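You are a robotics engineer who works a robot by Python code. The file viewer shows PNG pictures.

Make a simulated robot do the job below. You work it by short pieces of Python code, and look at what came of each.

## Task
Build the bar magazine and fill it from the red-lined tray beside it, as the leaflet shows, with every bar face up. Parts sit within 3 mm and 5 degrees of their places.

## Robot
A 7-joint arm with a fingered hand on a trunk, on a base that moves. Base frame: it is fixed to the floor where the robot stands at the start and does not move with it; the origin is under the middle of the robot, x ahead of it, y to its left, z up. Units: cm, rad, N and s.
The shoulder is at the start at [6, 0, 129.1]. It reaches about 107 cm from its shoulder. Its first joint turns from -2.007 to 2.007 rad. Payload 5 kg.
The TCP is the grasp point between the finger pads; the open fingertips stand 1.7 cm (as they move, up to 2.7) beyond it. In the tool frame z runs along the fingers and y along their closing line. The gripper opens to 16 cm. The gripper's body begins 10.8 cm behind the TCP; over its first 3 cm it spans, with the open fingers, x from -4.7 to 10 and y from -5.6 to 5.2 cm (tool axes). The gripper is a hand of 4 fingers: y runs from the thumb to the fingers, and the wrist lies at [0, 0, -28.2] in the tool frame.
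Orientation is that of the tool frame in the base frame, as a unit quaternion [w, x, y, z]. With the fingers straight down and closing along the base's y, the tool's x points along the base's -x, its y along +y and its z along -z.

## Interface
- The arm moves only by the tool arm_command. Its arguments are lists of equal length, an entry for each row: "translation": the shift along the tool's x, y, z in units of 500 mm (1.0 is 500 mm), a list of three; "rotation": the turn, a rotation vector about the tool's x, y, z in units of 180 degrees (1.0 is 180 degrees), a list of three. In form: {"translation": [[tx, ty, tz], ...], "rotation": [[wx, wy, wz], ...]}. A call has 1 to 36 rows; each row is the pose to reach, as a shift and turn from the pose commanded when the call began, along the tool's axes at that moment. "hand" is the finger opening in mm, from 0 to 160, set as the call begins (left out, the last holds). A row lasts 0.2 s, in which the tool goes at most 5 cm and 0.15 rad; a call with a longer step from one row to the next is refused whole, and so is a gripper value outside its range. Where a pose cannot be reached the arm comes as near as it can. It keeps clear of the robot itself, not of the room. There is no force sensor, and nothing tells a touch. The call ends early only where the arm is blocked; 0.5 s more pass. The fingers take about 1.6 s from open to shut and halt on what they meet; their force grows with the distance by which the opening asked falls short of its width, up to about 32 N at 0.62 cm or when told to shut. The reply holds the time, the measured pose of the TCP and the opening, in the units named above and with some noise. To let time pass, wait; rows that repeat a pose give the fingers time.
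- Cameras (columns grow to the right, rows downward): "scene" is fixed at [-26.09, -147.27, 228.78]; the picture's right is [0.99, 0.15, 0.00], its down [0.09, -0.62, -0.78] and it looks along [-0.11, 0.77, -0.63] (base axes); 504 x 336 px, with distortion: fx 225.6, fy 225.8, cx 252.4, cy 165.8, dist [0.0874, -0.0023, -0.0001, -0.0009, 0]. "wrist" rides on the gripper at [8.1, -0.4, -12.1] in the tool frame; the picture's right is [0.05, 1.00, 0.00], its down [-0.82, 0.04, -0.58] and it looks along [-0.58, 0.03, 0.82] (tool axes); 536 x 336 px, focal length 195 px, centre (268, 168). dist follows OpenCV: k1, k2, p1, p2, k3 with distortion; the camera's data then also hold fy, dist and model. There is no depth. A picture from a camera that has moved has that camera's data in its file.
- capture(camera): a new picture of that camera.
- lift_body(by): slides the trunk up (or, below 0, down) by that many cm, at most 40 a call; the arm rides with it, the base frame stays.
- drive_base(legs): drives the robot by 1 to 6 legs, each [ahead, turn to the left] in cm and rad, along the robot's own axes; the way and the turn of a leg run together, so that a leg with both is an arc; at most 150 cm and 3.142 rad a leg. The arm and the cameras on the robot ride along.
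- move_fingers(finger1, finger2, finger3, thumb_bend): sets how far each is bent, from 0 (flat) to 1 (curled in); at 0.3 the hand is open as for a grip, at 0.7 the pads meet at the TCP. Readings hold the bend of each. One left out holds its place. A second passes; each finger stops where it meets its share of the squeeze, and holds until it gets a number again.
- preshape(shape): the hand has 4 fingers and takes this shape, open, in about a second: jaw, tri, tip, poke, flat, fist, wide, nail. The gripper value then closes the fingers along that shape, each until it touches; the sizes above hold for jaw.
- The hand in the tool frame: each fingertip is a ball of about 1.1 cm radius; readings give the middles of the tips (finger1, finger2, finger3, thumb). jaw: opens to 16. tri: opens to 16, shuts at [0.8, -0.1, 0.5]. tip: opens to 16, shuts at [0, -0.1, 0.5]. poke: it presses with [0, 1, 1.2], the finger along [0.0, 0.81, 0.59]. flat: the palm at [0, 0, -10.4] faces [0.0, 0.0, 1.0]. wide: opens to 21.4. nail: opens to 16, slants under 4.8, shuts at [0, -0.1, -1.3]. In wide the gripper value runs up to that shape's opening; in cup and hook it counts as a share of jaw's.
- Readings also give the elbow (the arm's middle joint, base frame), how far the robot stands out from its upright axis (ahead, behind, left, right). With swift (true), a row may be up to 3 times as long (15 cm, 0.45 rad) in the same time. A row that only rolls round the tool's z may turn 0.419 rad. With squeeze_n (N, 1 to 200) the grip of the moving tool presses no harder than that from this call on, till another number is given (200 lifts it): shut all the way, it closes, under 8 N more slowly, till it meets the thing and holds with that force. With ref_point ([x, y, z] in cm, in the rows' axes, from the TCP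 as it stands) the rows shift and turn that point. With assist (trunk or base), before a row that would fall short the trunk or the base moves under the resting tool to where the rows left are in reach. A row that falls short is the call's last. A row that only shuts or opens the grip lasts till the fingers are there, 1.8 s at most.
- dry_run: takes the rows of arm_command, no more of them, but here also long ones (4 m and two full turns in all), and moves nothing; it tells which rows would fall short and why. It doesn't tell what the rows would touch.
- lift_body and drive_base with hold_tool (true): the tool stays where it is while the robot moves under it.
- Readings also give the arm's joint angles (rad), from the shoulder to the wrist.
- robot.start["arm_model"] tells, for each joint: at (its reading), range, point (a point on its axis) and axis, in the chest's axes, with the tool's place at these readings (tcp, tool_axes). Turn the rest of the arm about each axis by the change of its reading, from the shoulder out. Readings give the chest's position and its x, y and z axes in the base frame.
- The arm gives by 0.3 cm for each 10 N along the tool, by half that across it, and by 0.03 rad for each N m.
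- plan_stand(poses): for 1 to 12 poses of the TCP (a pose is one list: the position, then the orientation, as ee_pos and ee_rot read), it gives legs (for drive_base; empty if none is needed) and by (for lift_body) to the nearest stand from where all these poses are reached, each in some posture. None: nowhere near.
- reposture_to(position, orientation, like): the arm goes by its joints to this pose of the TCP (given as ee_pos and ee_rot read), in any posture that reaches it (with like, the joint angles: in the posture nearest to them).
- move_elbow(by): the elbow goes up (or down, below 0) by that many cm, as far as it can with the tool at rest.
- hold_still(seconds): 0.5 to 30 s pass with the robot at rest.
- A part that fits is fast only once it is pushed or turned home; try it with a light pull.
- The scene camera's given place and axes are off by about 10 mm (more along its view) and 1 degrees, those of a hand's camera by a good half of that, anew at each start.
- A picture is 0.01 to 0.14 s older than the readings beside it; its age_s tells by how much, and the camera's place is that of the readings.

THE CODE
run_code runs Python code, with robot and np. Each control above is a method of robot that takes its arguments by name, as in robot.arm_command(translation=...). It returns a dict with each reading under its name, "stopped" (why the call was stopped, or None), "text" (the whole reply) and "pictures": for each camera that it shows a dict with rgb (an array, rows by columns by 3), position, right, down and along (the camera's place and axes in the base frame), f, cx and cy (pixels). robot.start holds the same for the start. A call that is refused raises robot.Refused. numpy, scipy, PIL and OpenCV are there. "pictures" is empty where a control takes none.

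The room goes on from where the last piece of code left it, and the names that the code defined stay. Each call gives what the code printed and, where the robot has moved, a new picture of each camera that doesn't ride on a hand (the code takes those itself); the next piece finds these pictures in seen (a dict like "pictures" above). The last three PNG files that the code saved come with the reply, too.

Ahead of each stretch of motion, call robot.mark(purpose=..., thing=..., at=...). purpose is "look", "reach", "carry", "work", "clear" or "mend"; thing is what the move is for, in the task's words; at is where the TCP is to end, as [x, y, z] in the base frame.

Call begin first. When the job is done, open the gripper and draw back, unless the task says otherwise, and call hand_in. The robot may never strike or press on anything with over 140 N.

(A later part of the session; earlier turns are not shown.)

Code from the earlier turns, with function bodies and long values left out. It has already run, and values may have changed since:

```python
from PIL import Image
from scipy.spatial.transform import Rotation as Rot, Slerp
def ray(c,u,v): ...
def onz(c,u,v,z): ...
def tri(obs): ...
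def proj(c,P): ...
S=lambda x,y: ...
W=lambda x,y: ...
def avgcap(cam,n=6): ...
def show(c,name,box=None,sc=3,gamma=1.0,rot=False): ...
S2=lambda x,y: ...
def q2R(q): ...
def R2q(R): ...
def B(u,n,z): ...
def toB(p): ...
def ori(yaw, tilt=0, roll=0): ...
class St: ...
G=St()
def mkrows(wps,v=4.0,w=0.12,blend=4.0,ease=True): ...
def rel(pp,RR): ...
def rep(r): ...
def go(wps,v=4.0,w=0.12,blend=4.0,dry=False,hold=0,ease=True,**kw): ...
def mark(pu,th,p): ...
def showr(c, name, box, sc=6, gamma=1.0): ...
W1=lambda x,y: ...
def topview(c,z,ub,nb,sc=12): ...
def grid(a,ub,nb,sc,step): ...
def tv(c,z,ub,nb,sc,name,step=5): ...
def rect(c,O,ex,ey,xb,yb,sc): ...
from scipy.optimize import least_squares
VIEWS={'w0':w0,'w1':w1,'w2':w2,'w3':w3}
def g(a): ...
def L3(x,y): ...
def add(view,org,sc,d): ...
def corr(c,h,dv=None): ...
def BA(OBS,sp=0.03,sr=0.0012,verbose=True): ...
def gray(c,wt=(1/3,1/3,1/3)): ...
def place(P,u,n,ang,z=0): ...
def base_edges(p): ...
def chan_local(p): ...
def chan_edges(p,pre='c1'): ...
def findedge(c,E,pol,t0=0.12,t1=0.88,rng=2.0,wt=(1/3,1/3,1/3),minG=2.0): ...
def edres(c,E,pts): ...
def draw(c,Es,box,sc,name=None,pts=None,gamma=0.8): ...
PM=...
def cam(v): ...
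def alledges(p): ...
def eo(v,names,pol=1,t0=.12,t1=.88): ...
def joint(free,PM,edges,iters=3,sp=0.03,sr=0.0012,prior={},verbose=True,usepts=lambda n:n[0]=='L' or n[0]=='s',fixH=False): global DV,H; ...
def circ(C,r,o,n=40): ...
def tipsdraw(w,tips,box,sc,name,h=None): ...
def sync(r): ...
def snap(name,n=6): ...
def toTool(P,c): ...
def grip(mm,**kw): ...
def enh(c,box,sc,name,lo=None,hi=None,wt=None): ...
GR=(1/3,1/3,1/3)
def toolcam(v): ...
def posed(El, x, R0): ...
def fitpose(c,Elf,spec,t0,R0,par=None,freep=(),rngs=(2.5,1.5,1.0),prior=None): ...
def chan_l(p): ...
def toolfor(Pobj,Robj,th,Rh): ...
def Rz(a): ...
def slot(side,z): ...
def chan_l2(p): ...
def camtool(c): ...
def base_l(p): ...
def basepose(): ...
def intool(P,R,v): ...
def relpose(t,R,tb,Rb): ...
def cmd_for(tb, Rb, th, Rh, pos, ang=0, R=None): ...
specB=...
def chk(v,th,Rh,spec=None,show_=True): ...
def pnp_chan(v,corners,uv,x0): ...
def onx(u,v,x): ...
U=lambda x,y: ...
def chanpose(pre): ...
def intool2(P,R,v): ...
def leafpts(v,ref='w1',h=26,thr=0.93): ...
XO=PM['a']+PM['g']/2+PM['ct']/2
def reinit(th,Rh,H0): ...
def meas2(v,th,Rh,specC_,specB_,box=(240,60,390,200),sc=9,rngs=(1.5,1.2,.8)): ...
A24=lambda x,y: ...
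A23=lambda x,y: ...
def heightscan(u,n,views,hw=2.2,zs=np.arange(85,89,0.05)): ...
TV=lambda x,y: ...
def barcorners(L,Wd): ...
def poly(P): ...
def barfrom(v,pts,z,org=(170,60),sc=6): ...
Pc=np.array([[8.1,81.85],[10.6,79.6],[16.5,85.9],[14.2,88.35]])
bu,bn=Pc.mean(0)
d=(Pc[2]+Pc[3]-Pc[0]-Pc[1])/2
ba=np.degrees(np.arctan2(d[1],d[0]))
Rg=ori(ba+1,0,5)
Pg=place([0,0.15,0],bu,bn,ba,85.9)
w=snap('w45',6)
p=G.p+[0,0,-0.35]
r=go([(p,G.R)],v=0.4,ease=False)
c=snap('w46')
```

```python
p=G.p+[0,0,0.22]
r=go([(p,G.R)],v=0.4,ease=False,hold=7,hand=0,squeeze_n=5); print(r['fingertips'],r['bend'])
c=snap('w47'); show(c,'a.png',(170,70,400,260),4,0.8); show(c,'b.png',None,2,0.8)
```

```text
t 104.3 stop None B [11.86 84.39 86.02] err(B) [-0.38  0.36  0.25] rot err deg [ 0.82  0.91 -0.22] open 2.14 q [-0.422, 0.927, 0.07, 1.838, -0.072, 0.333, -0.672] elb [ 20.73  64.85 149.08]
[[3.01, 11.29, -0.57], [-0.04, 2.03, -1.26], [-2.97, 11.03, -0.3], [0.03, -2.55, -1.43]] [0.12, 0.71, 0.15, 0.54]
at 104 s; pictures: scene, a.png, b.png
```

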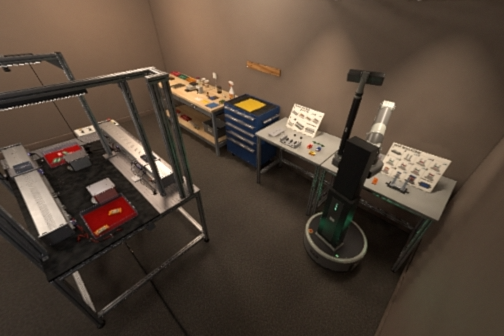

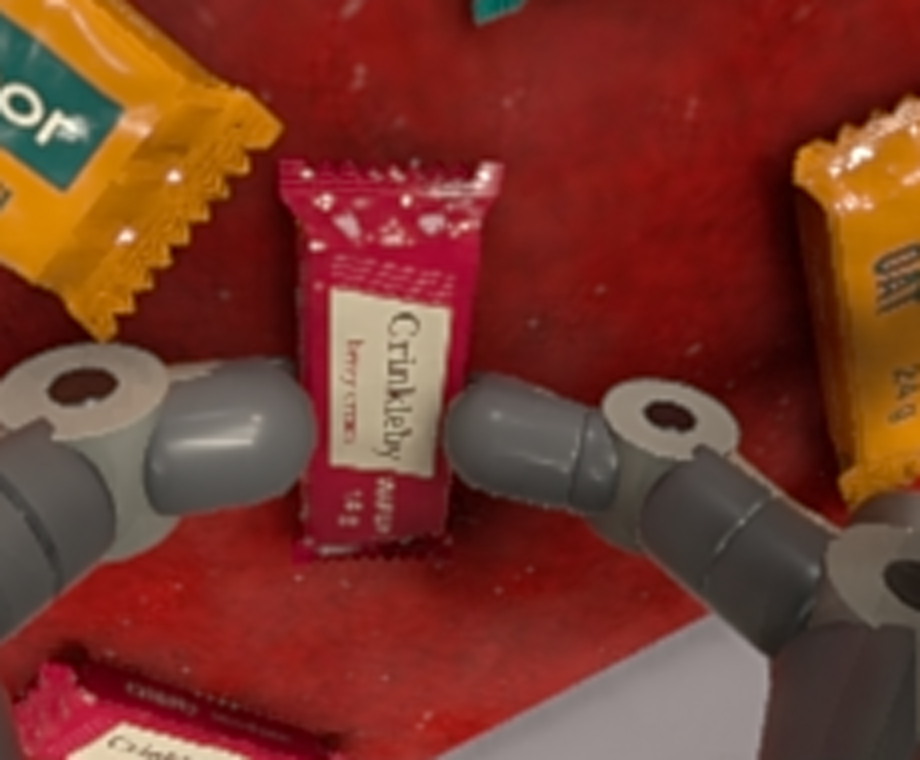

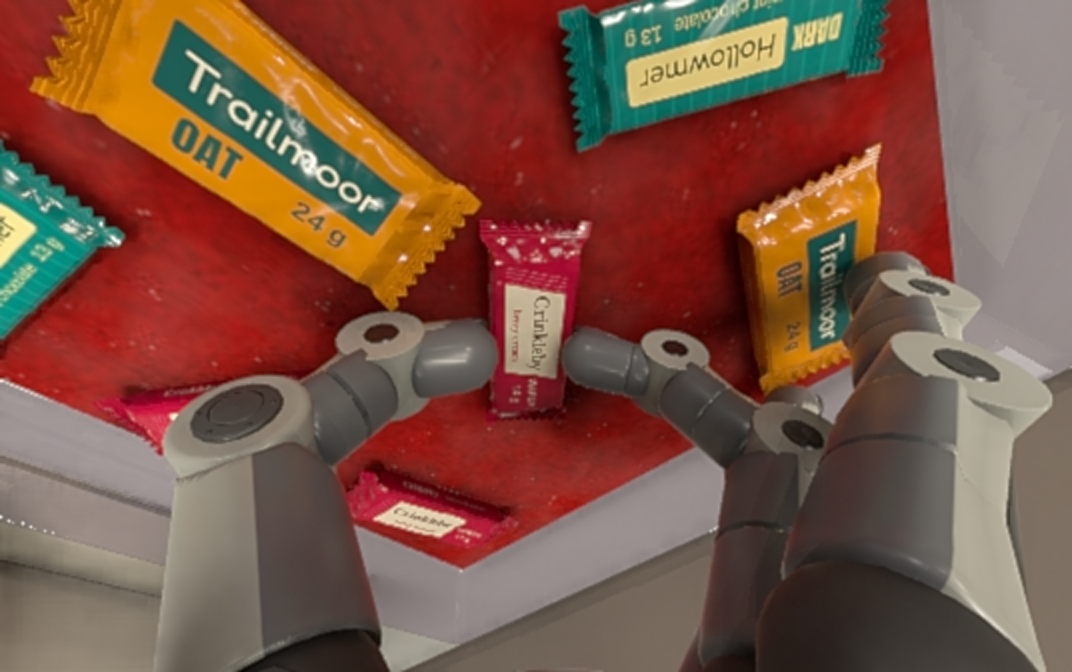

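```python
p=G.p+[0,0,4.0]
mark('carry','red bar',B(53.3,61.1,102))
r=go([(p,G.R)],v=0.8); print(r['fingertips'],r['bend'])
c=snap('w48'); show(c,'a.png',(170,70,400,260),4,0.8); show(c,'b.png',None,2,0.8)
```

```text
t 106.0 stop None B [12.24 84.14 89.73] err(B) [ 0.    0.11 -0.04] rot err deg [0.05 0.22 0.01] open 2.12 q [-0.431, 0.843, 0.061, 1.864, -0.094, 0.417, -0.682] elb [ 21.01  63.19 151.96]
[[3.01, 10.04, 0.23], [-0.04, 2.03, -1.26], [-2.99, 9.98, 0.26], [0.03, -2.55, -1.43]] [0.23, 0.71, 0.23, 0.54]
at 106 s; pictures: scene, a.png, b.png
```

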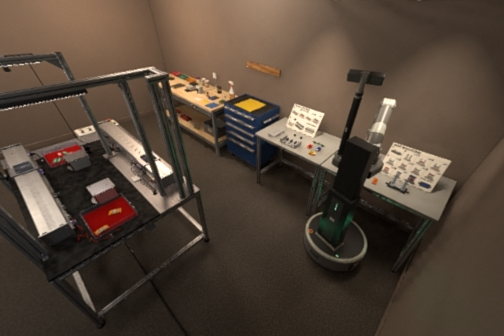

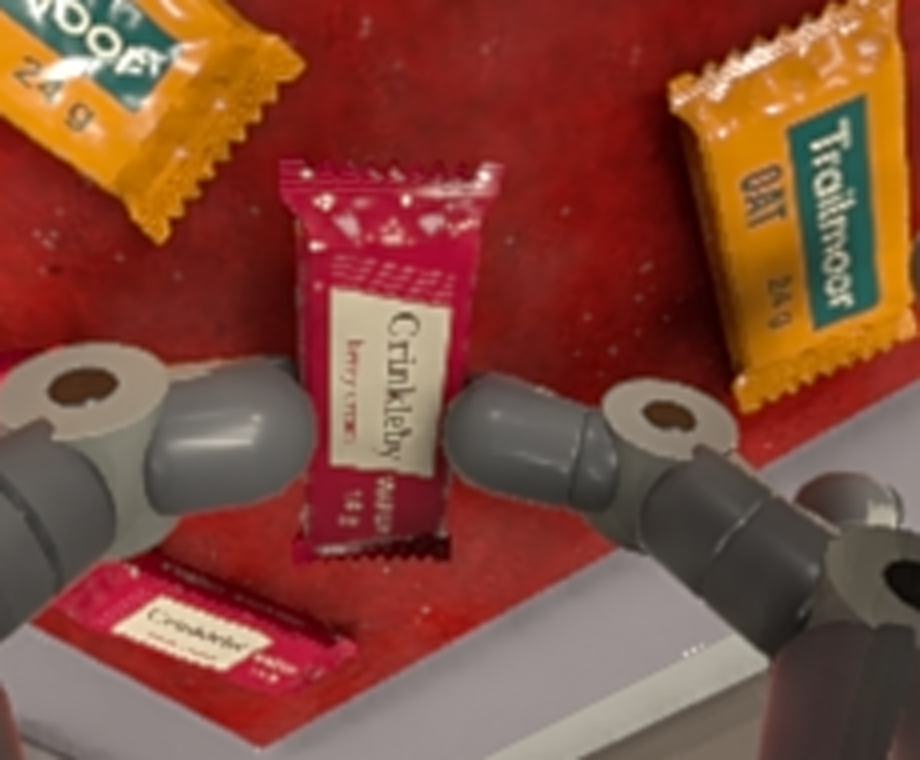

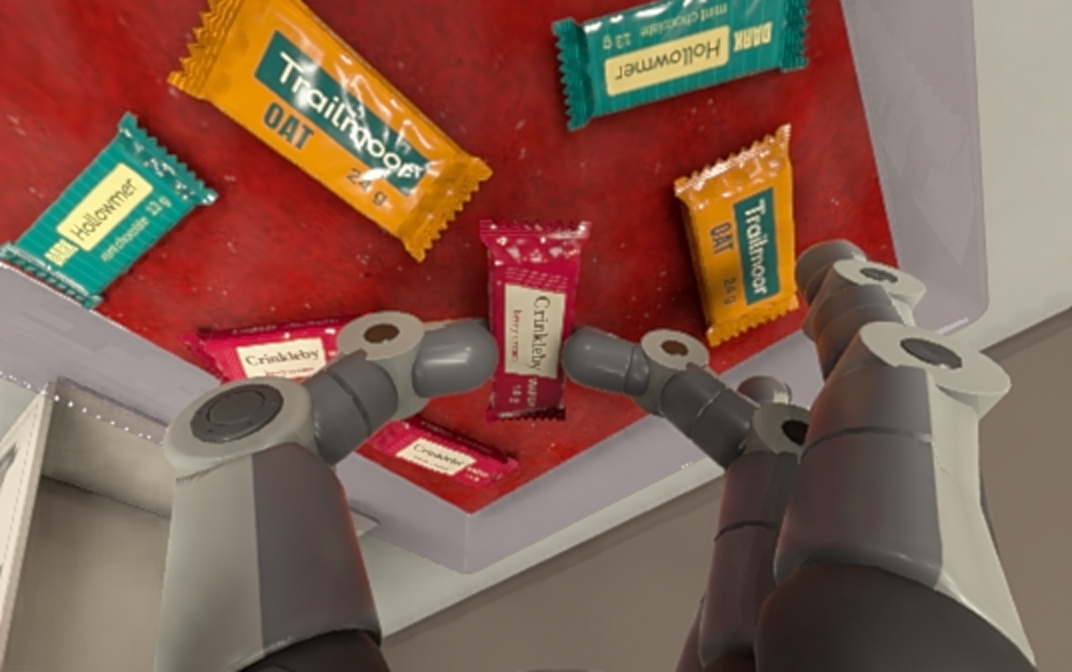

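```python
def toolpts(v,pts,z,org,sc):
    c=toolcam(v); return np.array([onz(c,org[0]+x/sc,org[1]+y/sc,z) for x,y in pts])
pts=[(281,162),(499,164),(451,559),(293,559)]
for z in(-0.8,-0.6,-0.4,-0.2):
    P=toolpts('w48',pts,z,(170,70),4); print(z,P[:,:2].round(2).tolist(),'W',np.linalg.norm(P[0]-P[1]).round(2),np.linalg.norm(P[2]-P[3]).round(2),'L',np.linalg.norm((P[0]+P[1]-P[2]-P[3])/2).round(2),'c',P.mean(0))
for z in (86.2,86.4,86.6):
    P=barfrom('w46',[(277,158),(504,165),(453,571),(290,564)],z,(170,70),4); print(z,P.round(2).tolist(),np.linalg.norm(P[0]-P[1]).round(2),np.linalg.norm(P[2]-P[3]).round(2),np.linalg.norm((P[0]+P[1]-P[2]-P[3])/2).round(2))
enh(VIEWS['w48'],(225,100,310,220),8,'a.png')
```

```text
-0.8 [[4.53, -1.78], [4.66, 1.39], [-3.64, 1.49], [-3.8, -1.78]] W 3.17 3.27 L 8.32 c [ 0.44 -0.17 -0.8 ]
-0.6 [[4.46, -1.8], [4.59, 1.42], [-3.86, 1.52], [-4.02, -1.8]] W 3.22 3.32 L 8.47 c [ 0.29 -0.17 -0.6 ]
-0.4 [[4.39, -1.83], [4.53, 1.45], [-4.08, 1.55], [-4.24, -1.82]] W 3.28 3.38 L 8.62 c [ 0.15 -0.16 -0.4 ]
-0.2 [[4.32, -1.85], [4.46, 1.48], [-4.29, 1.59], [-4.46, -1.85]] W 3.34 3.44 L 8.77 c [ 0.01 -0.16 -0.2 ]
86.2 [[10.6, 79.46, 86.2], [8.09, 81.79, 86.2], [14.1, 88.56, 86.2], [16.45, 85.89, 86.2]] 3.42 3.56 8.87
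86.4 [[10.55, 79.42, 86.4], [8.08, 81.7, 86.4], [13.98, 88.35, 86.4], [16.3, 85.73, 86.4]] 3.36 3.49 8.72
86.6 [[10.49, 79.37, 86.6], [8.07, 81.62, 86.6], [13.87, 88.15, 86.6], [16.14, 85.58, 86.6]] 3.3 3.43 8.56
at 106 s; pictures: a.png
```

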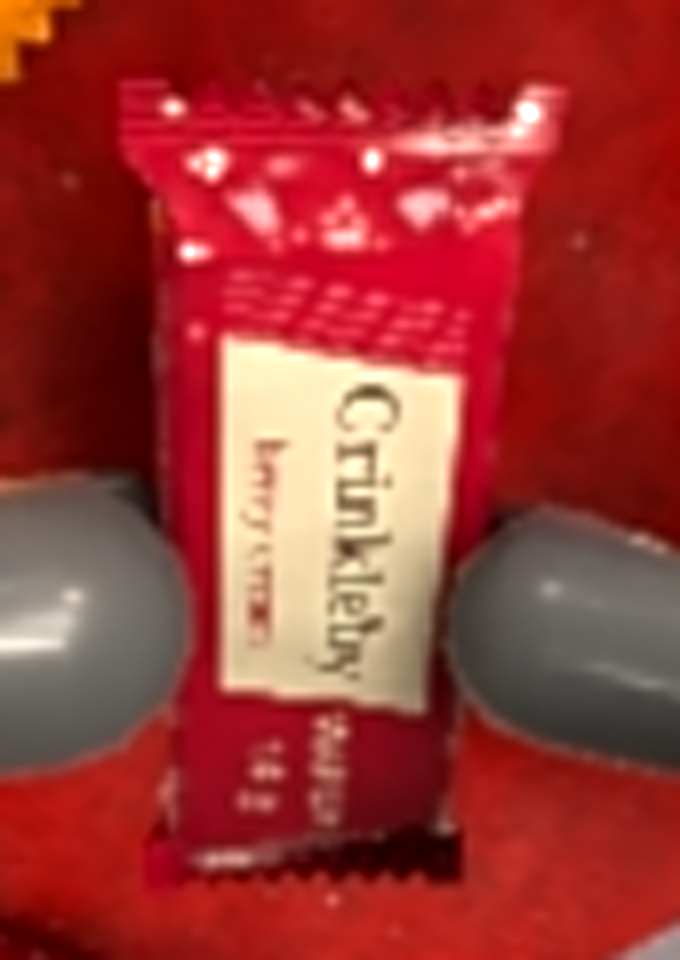

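```python
th=np.array([0.1,-0.16,-0.33])
R1=ori(PM['ba'],0,1.5); pb=B(PM['bu'],PM['bn'],101.2); p1=pb-R1.apply(th)
wps=[(B(13.5,83,97),ori(42,0,4),3),(B(32,66.5,104),ori(16,0,2),4),(p1+B(-4,0,2),ori(0,0,1.5),3.5),(p1,R1,2.5)]
go(wps,blend=6,dry=True)
mark('carry','red bar',p1)
r=go(wps,blend=6); print(r['fingertips'],r['bend'])
c=snap('w49'); show(c,'a.png',(170,70,400,260),4,0.8); show(c,'b.png',None,2,0.8)
```

```text
17 rows: every row is in reach
fingertips at the last pose, as now bent (base frame): [[82.4, 29.4, 100.8], [80.1, 21.1, 102.0], [87.3, 25.9, 100.8], [77.5, 17.5, 102.1]]
t 109.9 stop None B [ 53.45  61.44 100.74] err(B) [ 0.06  0.14 -0.13] rot err deg [0.24 0.2  0.33] open 2.12 q [0.332, 0.391, -0.218, 2.346, 0.152, 0.468, -1.091] elb [ 38.26  47.93 162.96]
[[3.01, 10.04, 0.23], [-0.04, 2.03, -1.26], [-2.99, 9.98, 0.26], [0.03, -2.55, -1.43]] [0.23, 0.71, 0.23, 0.54]
at 110 s; pictures: scene, a.png, b.png
```

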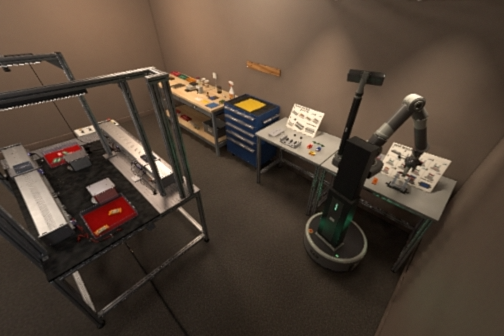

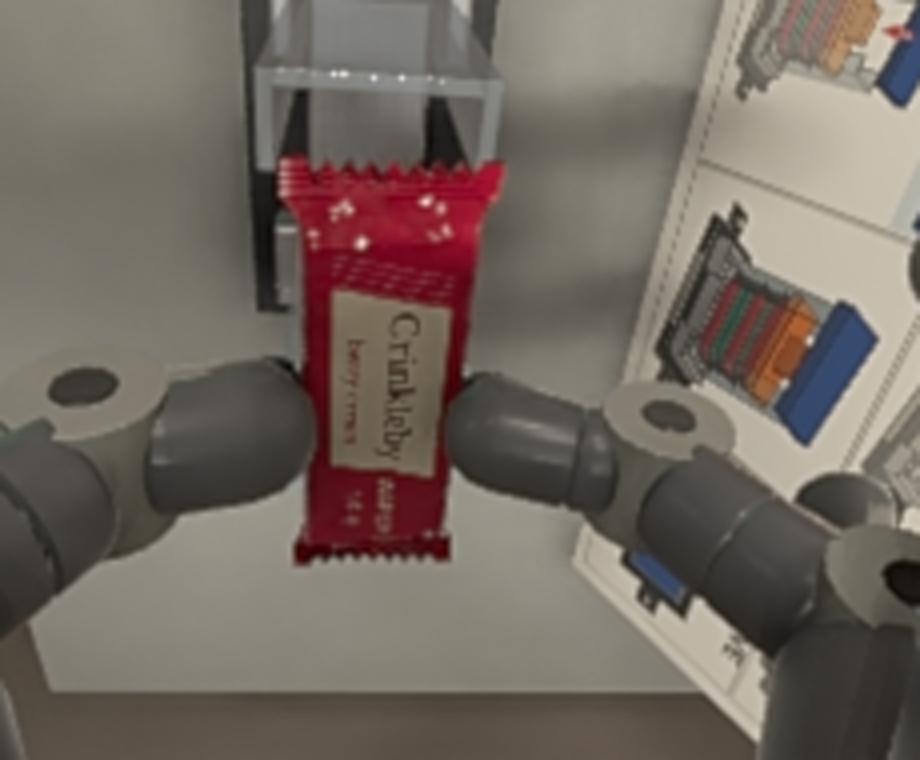

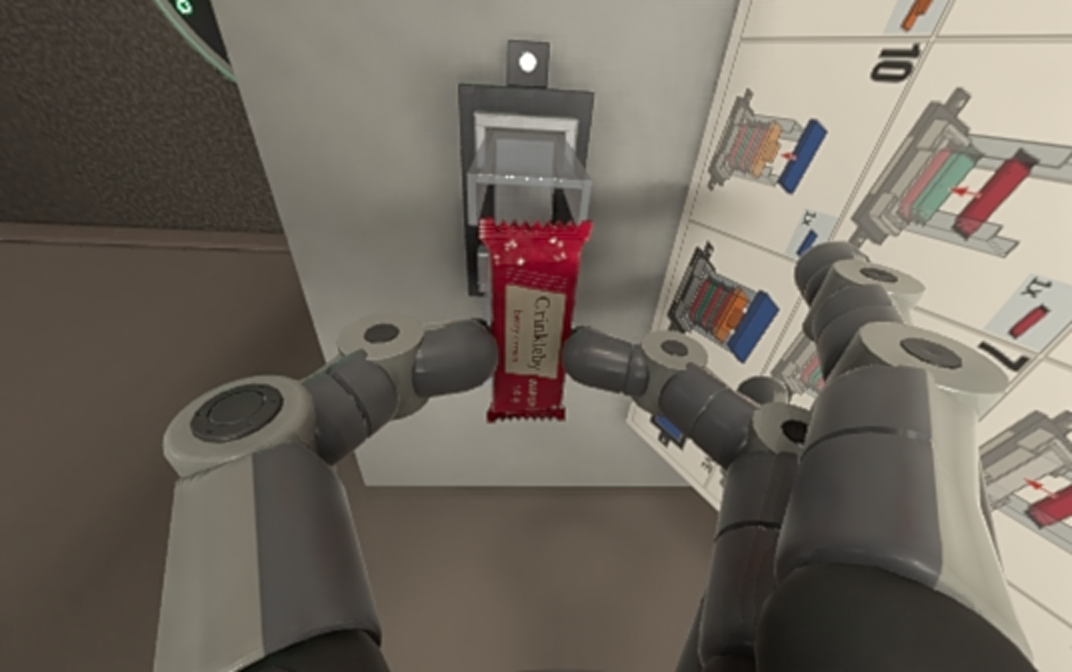

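```python
ct=toolcam('w49')
Pb,Rb0=basepose(); tb0,Rbt=intool2(Pb,Rb0,'w49')
print(tb0,np.degrees(Rbt.as_rotvec()))
def mag_l(p):
    E=base_l(p); zt=p.get('ztop',10.7)
    w,f,t=p['cw'],p['cf'],p['ct']
    for s,sn in((-1,'L'),(1,'R')):
        du=p.get('du'+sn,0); dn=p.get('dn'+sn,0); x0=s*XO+du
        E['tWo'+sn]=[(x0,dn-w,zt),(x0,dn+w,zt),(x0-s,dn,zt)]
        E['tWi'+sn]=[(x0-s*t,dn-w+t,zt),(x0-s*t,dn+w-t,zt),(x0+s,dn,zt)]
        for q,qn in((-1,'F'),(1,'B')):
            E['to'+sn+qn]=[(x0,dn+q*w,zt),(x0-s*f,dn+q*w,zt),(x0,dn,zt)]
            E['ti'+sn+qn]=[(x0-s*t,dn+q*(w-t),zt),(x0-s*f,dn+q*(w-t),zt),(x0,dn+q*9,zt)]
            E['te'+sn+qn]=[(x0-s*f,dn+q*w,zt),(x0-s*f,dn+q*(w-t),zt),(x0,dn+q*w,zt)]
    return E
E=posed(mag_l(PM),np.r_[tb0,0,0,0],Rbt)
a=draw(ct,E,(220,30,310,220),7); b=draw(ct,{},(220,30,310,220),7)
Image.fromarray(np.hstack([a,b])).save('a.png')
```

```text
[ 0.03 -0.76 13.18] [ -0.44 179.85   2.89]
at 110 s; pictures: a.png
```

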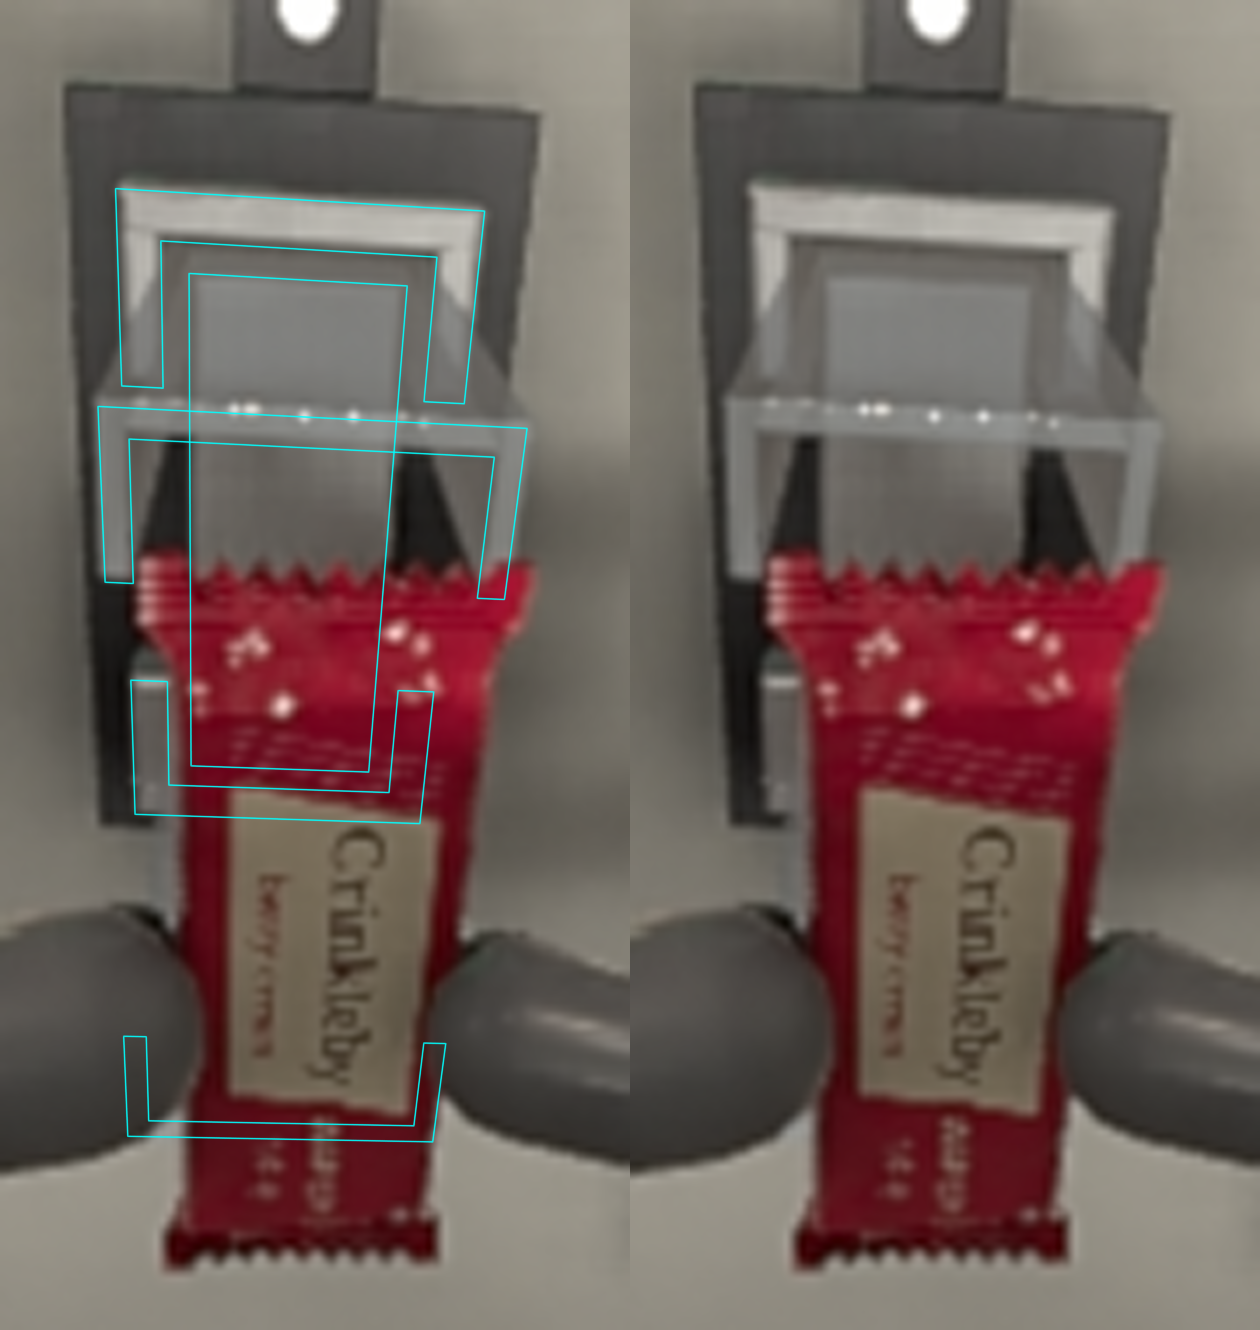

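```python
specM=[('roL',1),('tWoL',1,GR,.02,.15),('tWiL',1),('toLF',0),('tiLF',1,GR,.3,.9),('tiLB',1,GR,.2,.7),('roLF',1,GR,.5,.9),('roLB',1,GR,.6,.9),('roRF',1),('reRF',1)]
specM=[s if len(s)>2 else s+(GR,) for s in specM]
tb,Rb,E,q,_=fitpose(ct,mag_l,specM,tb0,Rbt,PM,(),(1.5,1.0),np.array([.3,.3,.2,.01,.01,.02]))
draw(ct,E,(220,30,310,220),7,'a.png',q)
print('top centre in tool',tb+Rb.apply([0,0,10.7]),'bar in mag frame',Rb.inv().apply(th-tb), 'bar ang', np.degrees(np.arctan2(*Rb.inv().apply([-1,0.005,0])[[1,0]])))
```

```text
t [ 0.11 -0.66 12.87] drot [-0.74 -0.42  0.53] sd [0.01 0.01 0.05] [0.09 0.09 0.14] {}
{'roL': (16, 0.09), 'tWoL': (3, 0.2), 'tWiL': (16, 0.12), 'toLF': (7, -0.03), 'tiLF': (5, 0.08), 'tiLB': (4, 0.13), 'roLF': (4, 0.1), 'roRF': (5, -0.08), 'reRF': (1, -0.78)}
top centre in tool [ 0.21 -0.45  2.17] bar in mag frame [ 0.12  0.25 13.21] bar ang 1.1123757714486435
at 110 s; pictures: a.png
```

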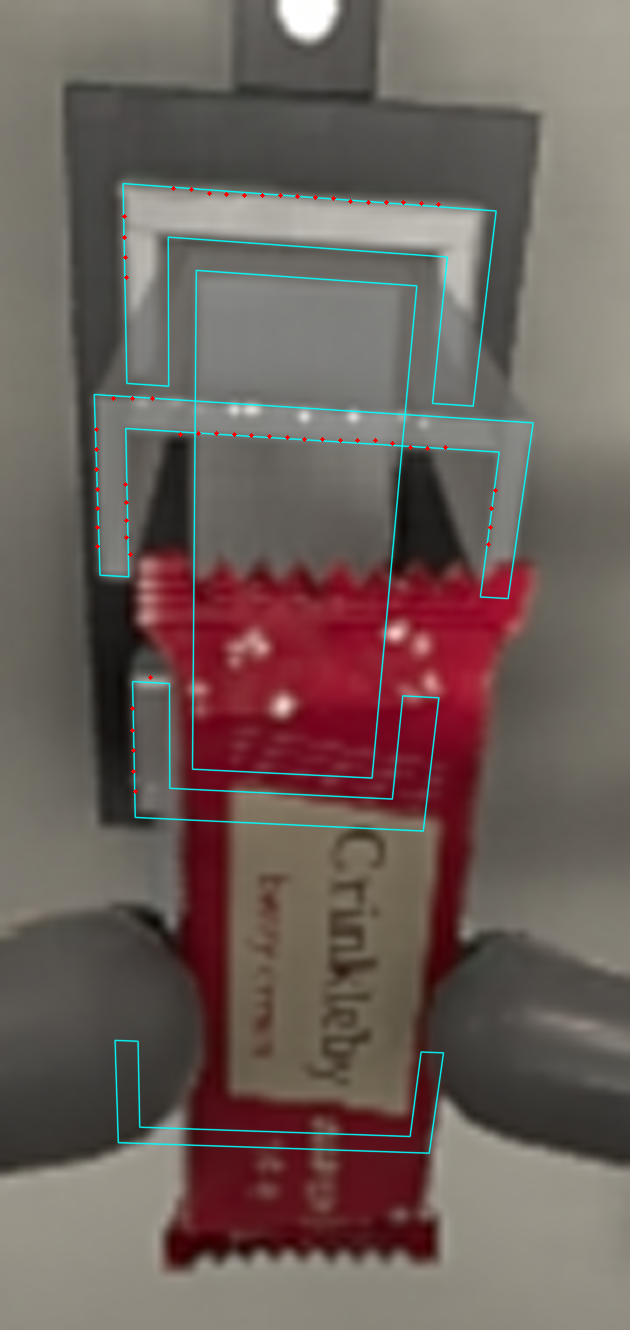

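```python
p=G.p+B(-0.08,-0.2,-1.9); R=Rz(-0.5)*G.R
mark('carry','red bar',B(53.3,61.2,88.4))
r=go([(p,R)],v=1.0)
c=snap('w50'); ct=toolcam('w50')
tb0,Rbt=intool2(Pb,Rb0,'w50'); print('bar in mag',Rbt.inv().apply(th-tb0))
E=posed(mag_l(PM),np.r_[tb0,0,0,0],Rbt)
a=draw(ct,E,(220,30,310,220),7); b=draw(ct,{},(220,30,310,220),7)
Image.fromarray(np.hstack([a,b])).save('a.png')
```

```text
t 111.5 stop None B [53.21 61.32 98.75] err(B) [-0.1   0.22 -0.22] rot err deg [-0.07  0.07  0.23] open 2.12 q [0.192, 0.456, -0.351, 2.353, 0.342, 0.424, -0.606] elb [ 37.45  51.11 162.04]
bar in mag [-0.14  0.08 11.68]
at 112 s; pictures: scene, a.png
```

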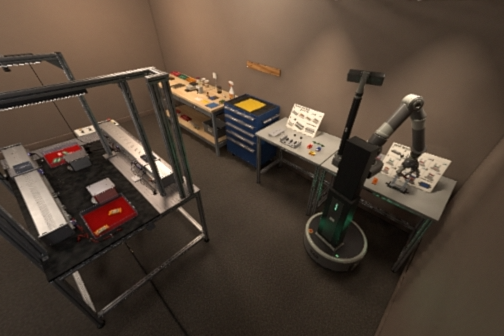

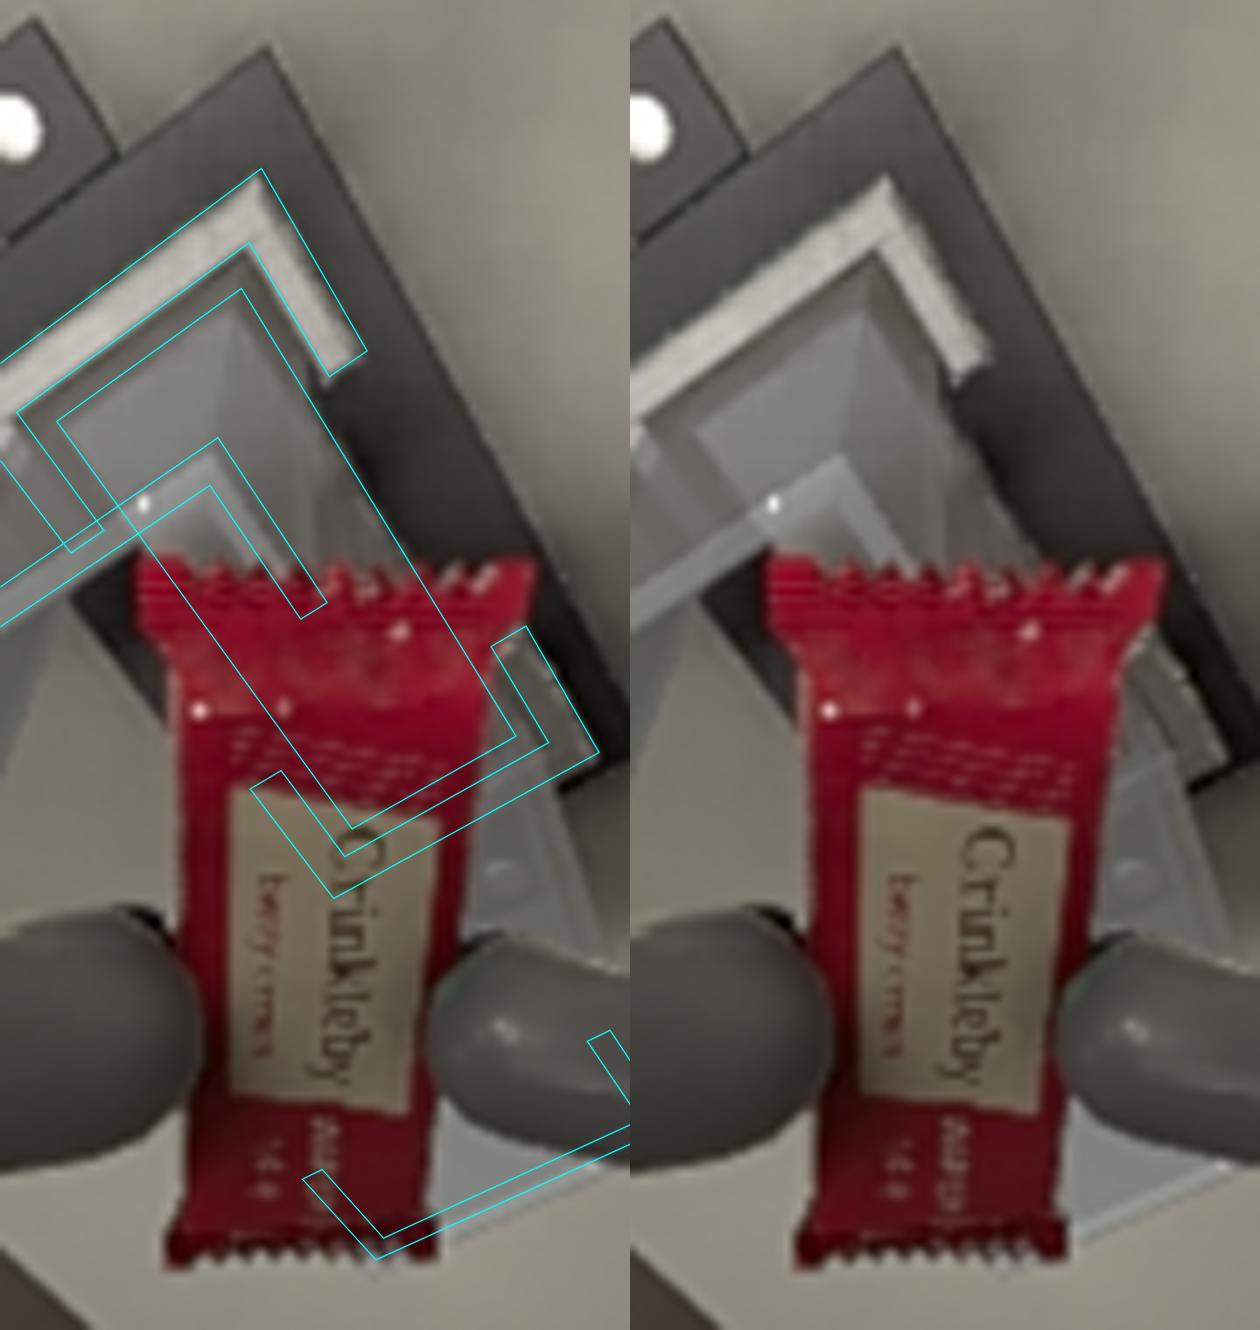

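```python
def dRz(a): return Rot.from_euler('z',a,degrees=True)
a=draw(ct,E,(180,20,340,220),5); b=draw(ct,{},(180,20,340,220),5)
Image.fromarray(np.hstack([a,b])).save('a.png')
specM2=[('roL',1,GR),('roLB',1,GR),('roLF',1,GR,.3,.9),('reLB',1,GR,.2,.8),('tWiL',1,GR,.1,.7),('tWoR',1,GR,.45,.9),('toRB',1,GR),('tiLF',1,GR,.2,.9),('toLF',0,GR,.2,.9)]
pm=dict(PM,duL=0,dnL=0,duR=0,dnR=0)
tb,Rb,E2,q,par=fitpose(ct,mag_l,specM2,tb0,Rbt,pm,('duL','dnL','duR','dnR'),(3,1.5,1.0),np.array([.3,.3,.1,.002,.002,.004]))
draw(ct,E2,(180,20,340,220),6,'b.png',q)
print('bar in mag frame',Rb.inv().apply(th-tb))
```

```text
t [-0.33 -0.62 12.05] drot [-0.01  0.    0.  ] sd [0.03 0.03 0.12] [0.12 0.11 0.19] {'duL': 0.074, 'dnL': -0.019, 'duR': 0.748, 'dnR': -0.059}
{'roL': (16, 0.03), 'roLB': (6, -0.12), 'roLF': (6, 0.13), 'reLB': (1, 0.08), 'tWiL': (12, -0.02), 'tWoR': (5, -0.0), 'toRB': (1, 0.0), 'toLF': (6, -0.0)}
bar in mag frame [-0.26  0.36 12.39]
at 112 s; pictures: a.png, b.png
```

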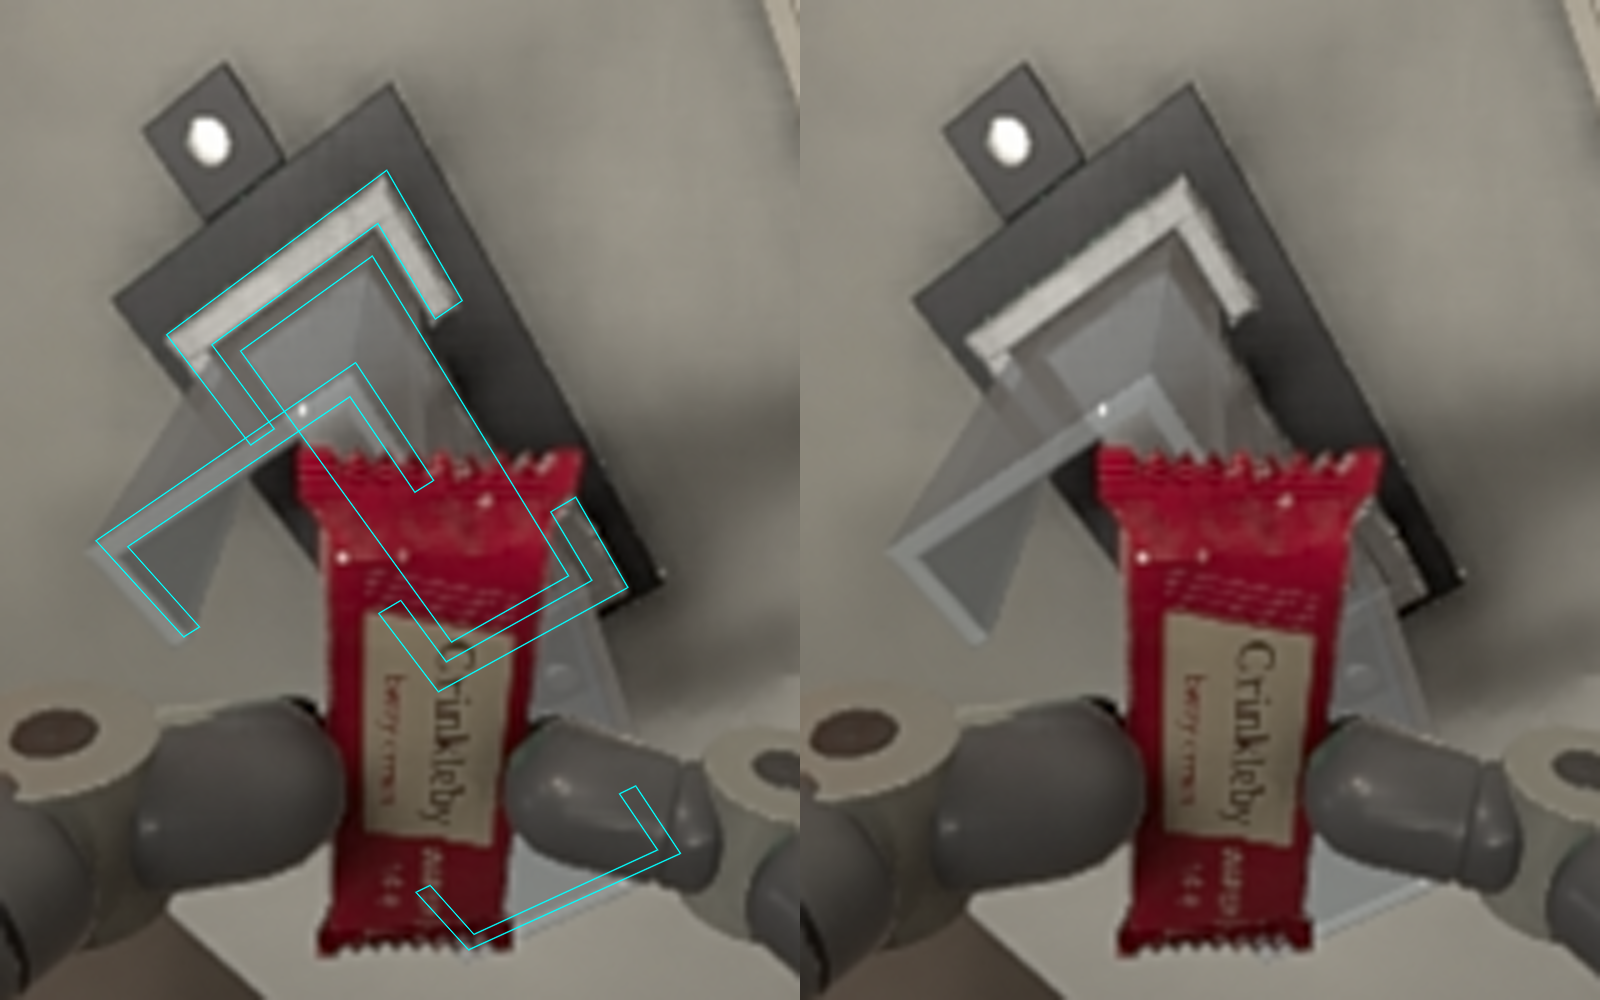

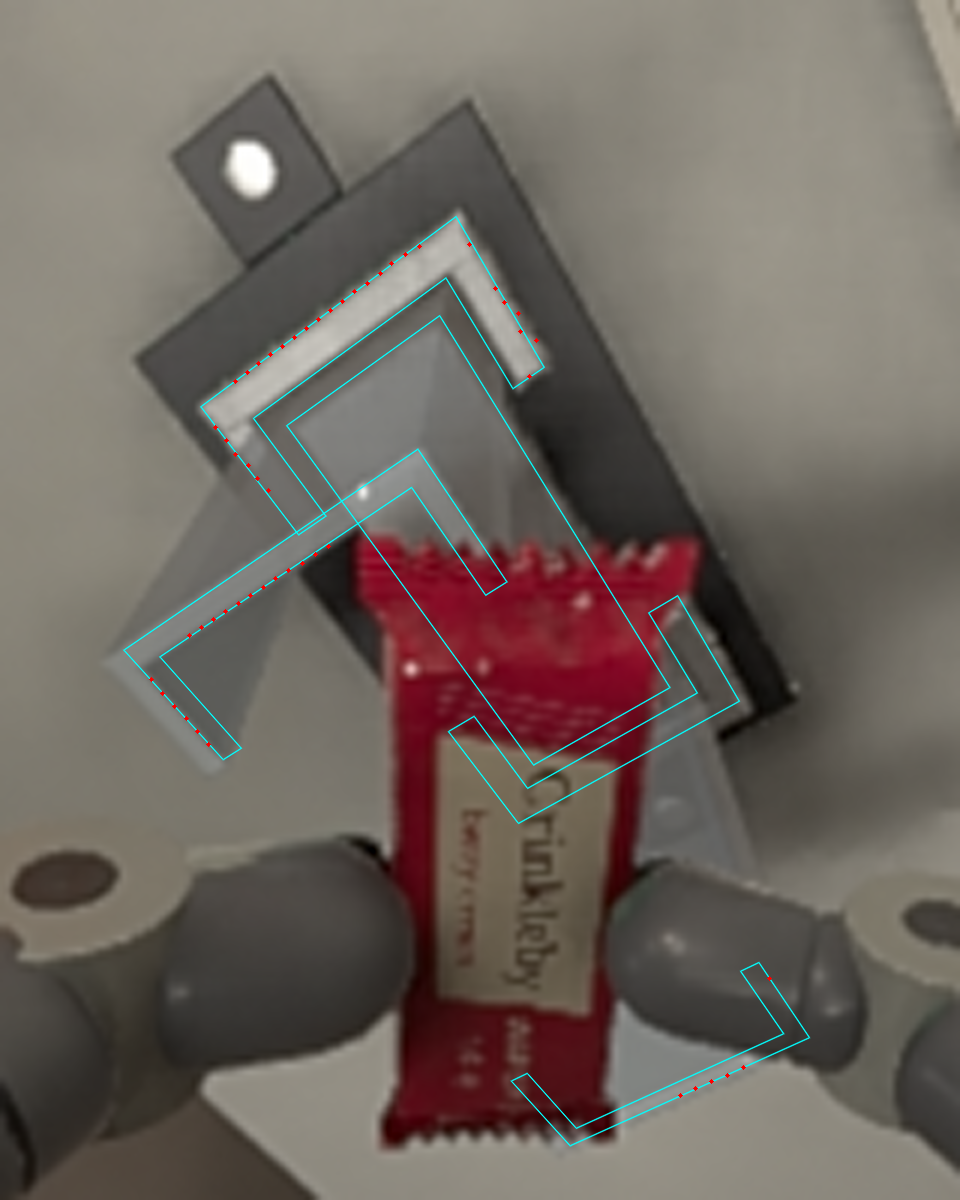

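```python
p=G.p+B(0.03,0,0.05); R=ori(-1.4,0,1.5)
mark('mend','red bar',p)
r=go([(p,R)],w=0.14)
c=snap('w51'); ct=toolcam('w51')
tb0,Rbt=intool2(Pb,Rb0,'w51'); print('bar in mag',Rbt.inv().apply(th-tb0))
E=posed(mag_l(PM),np.r_[tb0,0,0,0],Rbt)
a=draw(ct,E,(220,30,310,220),7); b=draw(ct,{},(220,30,310,220),7)
Image.fromarray(np.hstack([a,b])).save('a.png')
```

```text
t 113.1 stop None B [53.23 61.21 98.94] err(B) [-0.1   0.11 -0.08] rot err deg [-0.08  0.11 -0.11] open 1.97 q [0.36, 0.436, -0.182, 2.349, 0.164, 0.41, -1.054] elb [ 39.61  49.13 162.36]
bar in mag [-0.14 -0.08 11.7 ]
at 113 s; pictures: scene, a.png
```

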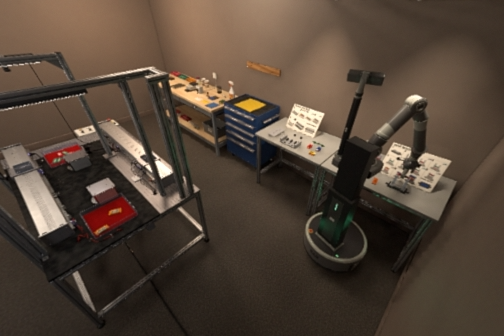

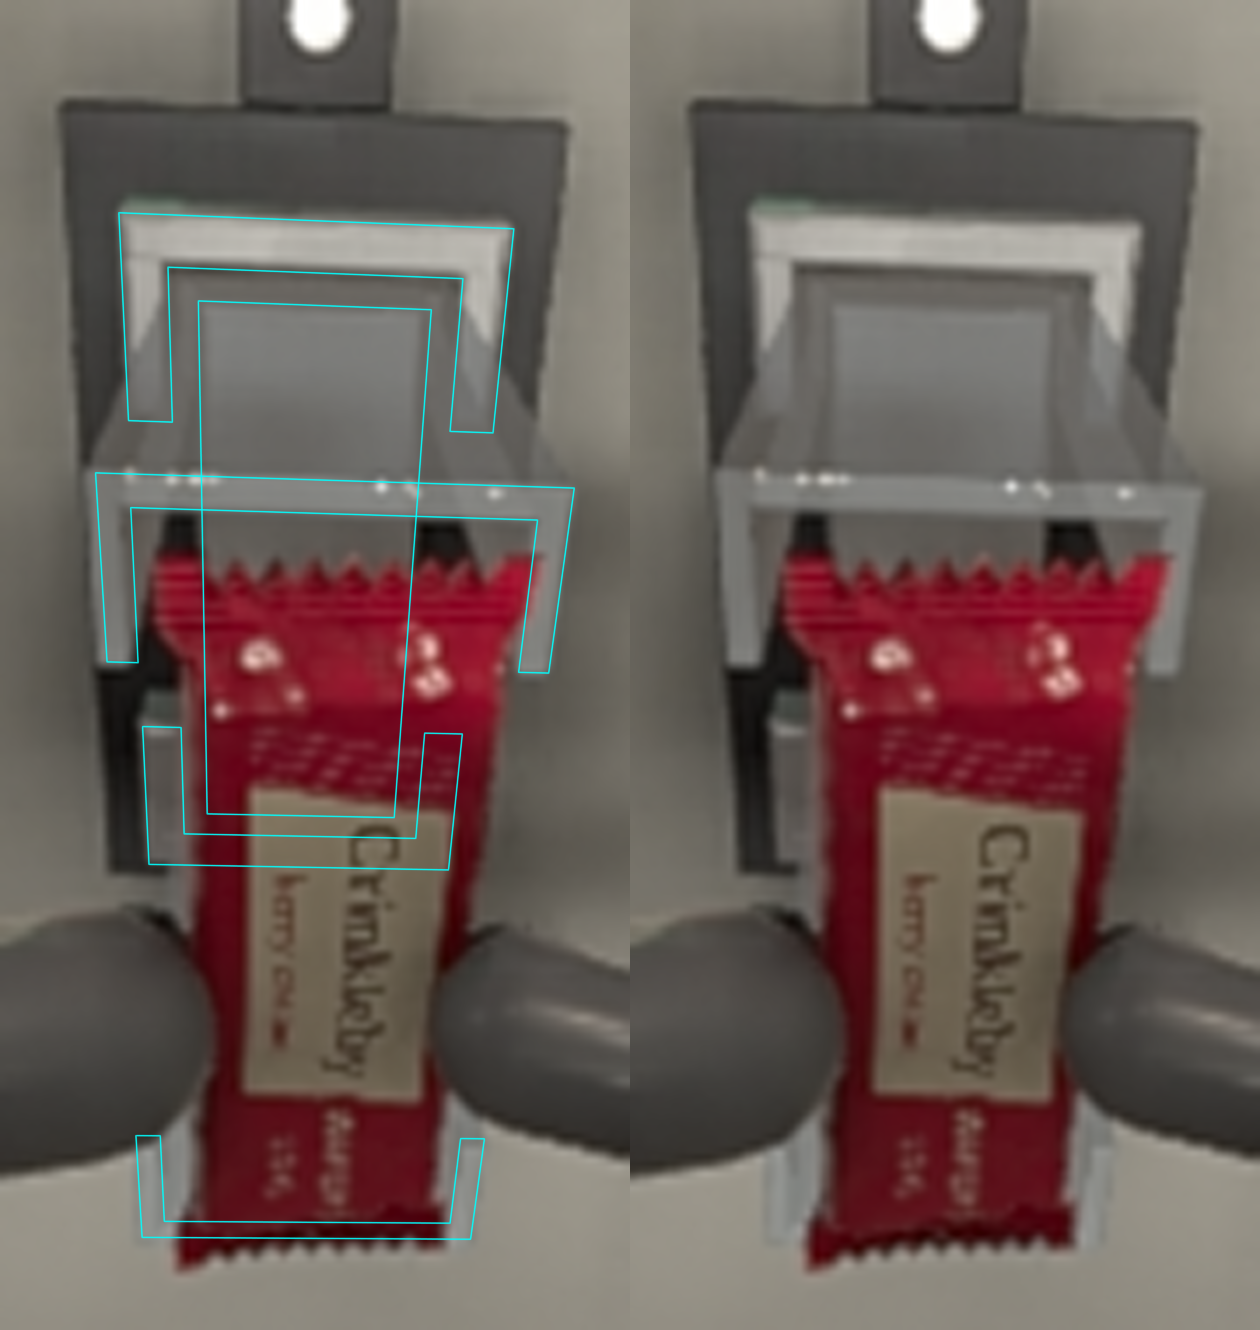

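```python
def barfit(v,pts,org,sc,L,W,t0=(0.1,-0.1,-0.3),zsd=0.15):
    c=toolcam(v); uv=np.array(org)+np.array(pts,float)/sc
    M=np.array([[L/2,-W/2,0],[L/2,W/2,0],[-L/2,W/2,0],[-L/2,-W/2,0]])
    def f(x):
        P=Rot.from_rotvec(x[3:6]).apply(M)+x[:3]
        return np.r_[(proj(c,P)-uv).ravel()/0.5,(x[2]-t0[2])/zsd,x[3]/0.2,x[4]/0.05]
    s=least_squares(f,np.r_[t0,0,0,0]); x=s.x
    print('bar t',x[:3],'rot',np.degrees(x[3:]),'res',s.fun[:8]*0.5)
    return x[:3],Rot.from_rotvec(x[3:6]),Rot.from_rotvec(x[3:6]).apply(M)+x[:3]
t_,R_,P_=barfit('w49',[(138,555),(535,562),(437,1270),(166,1270)],(220,30),7,8.75,3.33)
t_,R_,P_=barfit('w51',[(155,556),(543,553),(444,1250),(178,1272)],(220,30),7,8.75,3.33)
print(Rbt.inv().apply(P_-tb0))
def topc(pts,org,sc,tb,Rb,z=10.7):
    out=[]
    for x,y in pts:
        o,d=ray(ct,org[0]+x/sc,org[1]+y/sc); o=Rb.inv().apply(o-tb); d=Rb.inv().apply(d); out.append(o+d*(z-o[2])/d[2])
    return np.array(out)
print(topc([(123,507),(536,521),(130,668),(515,674),(137,1245),(474,1247)],(220,30),7,tb0,Rbt))
print(G.last['fingertips'],G.last['bend'])
```

```text
bar t [ 0.18 -0.13 -0.54] rot [ 2.89 -0.16 -0.25] res [ 0.32 -0.29 -0.43  0.35  0.26 -0.26 -0.11  0.06]
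bar t [ 0.19 -0.   -0.42] rot [ 8.51  0.15 -0.25] res [ 0.2  -0.09 -0.25  0.14  0.27 -0.08 -0.2  -0.05]
[[-4.62 -1.54 12.01]
 [-4.59  1.77 11.6 ]
 [ 4.16  1.69 11.58]
 [ 4.13 -1.61 11.99]]
[[-4.61 -1.94 10.7 ]
 [-4.6   1.86 10.7 ]
 [-3.05 -1.95 10.7 ]
 [-3.09  1.84 10.7 ]
 [ 5.05 -2.24 10.7 ]
 [ 5.06  2.23 10.7 ]]
[[3.01, 10.04, 0.23], [0.06, 1.97, -1.09], [-2.99, 9.98, 0.26], [0.03, -2.55, -1.43]] [0.23, 0.7, 0.23, 0.54]
at 113 s; pictures: none, as the robot has not moved
```

```python
p0=G.p+B(0.28,-0.1,-0.15); p1=p0+[0,0,-2.2]
mark('carry','red bar',p0+[0,0,-10.5])
r=go([(p0,G.R,0.3),(p1,G.R,0.7)],blend=0.1,ease=False); print(r['fingertips'])
c=snap('w52',3); ct=toolcam('w52')
tb0,Rbt=intool2(Pb,Rb0,'w52'); print('bar in mag',Rbt.inv().apply(t_-tb0))
E=posed(mag_l(PM),np.r_[tb0,0,0,0],Rbt)
a=draw(ct,E,(210,40,320,250),6); b=draw(ct,{},(210,40,320,250),6)
Image.fromarray(np.hstack([a,b])).save('a.png')
```

```text
t 114.8 stop None B [53.62 61.31 96.48] err(B) [-0.    0.31 -0.19] rot err deg [-0.16 -0.04  0.14] open 1.88 q [0.4, 0.504, -0.143, 2.334, 0.201, 0.349, -1.072] elb [ 41.45  50.58 161.04]
[[3.01, 10.04, 0.23], [0.06, 1.97, -1.09], [-2.99, 9.98, 0.26], [0.03, -2.55, -1.43]]
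bar in mag [0.28 0.2  9.48]
at 115 s; pictures: scene, a.png
```

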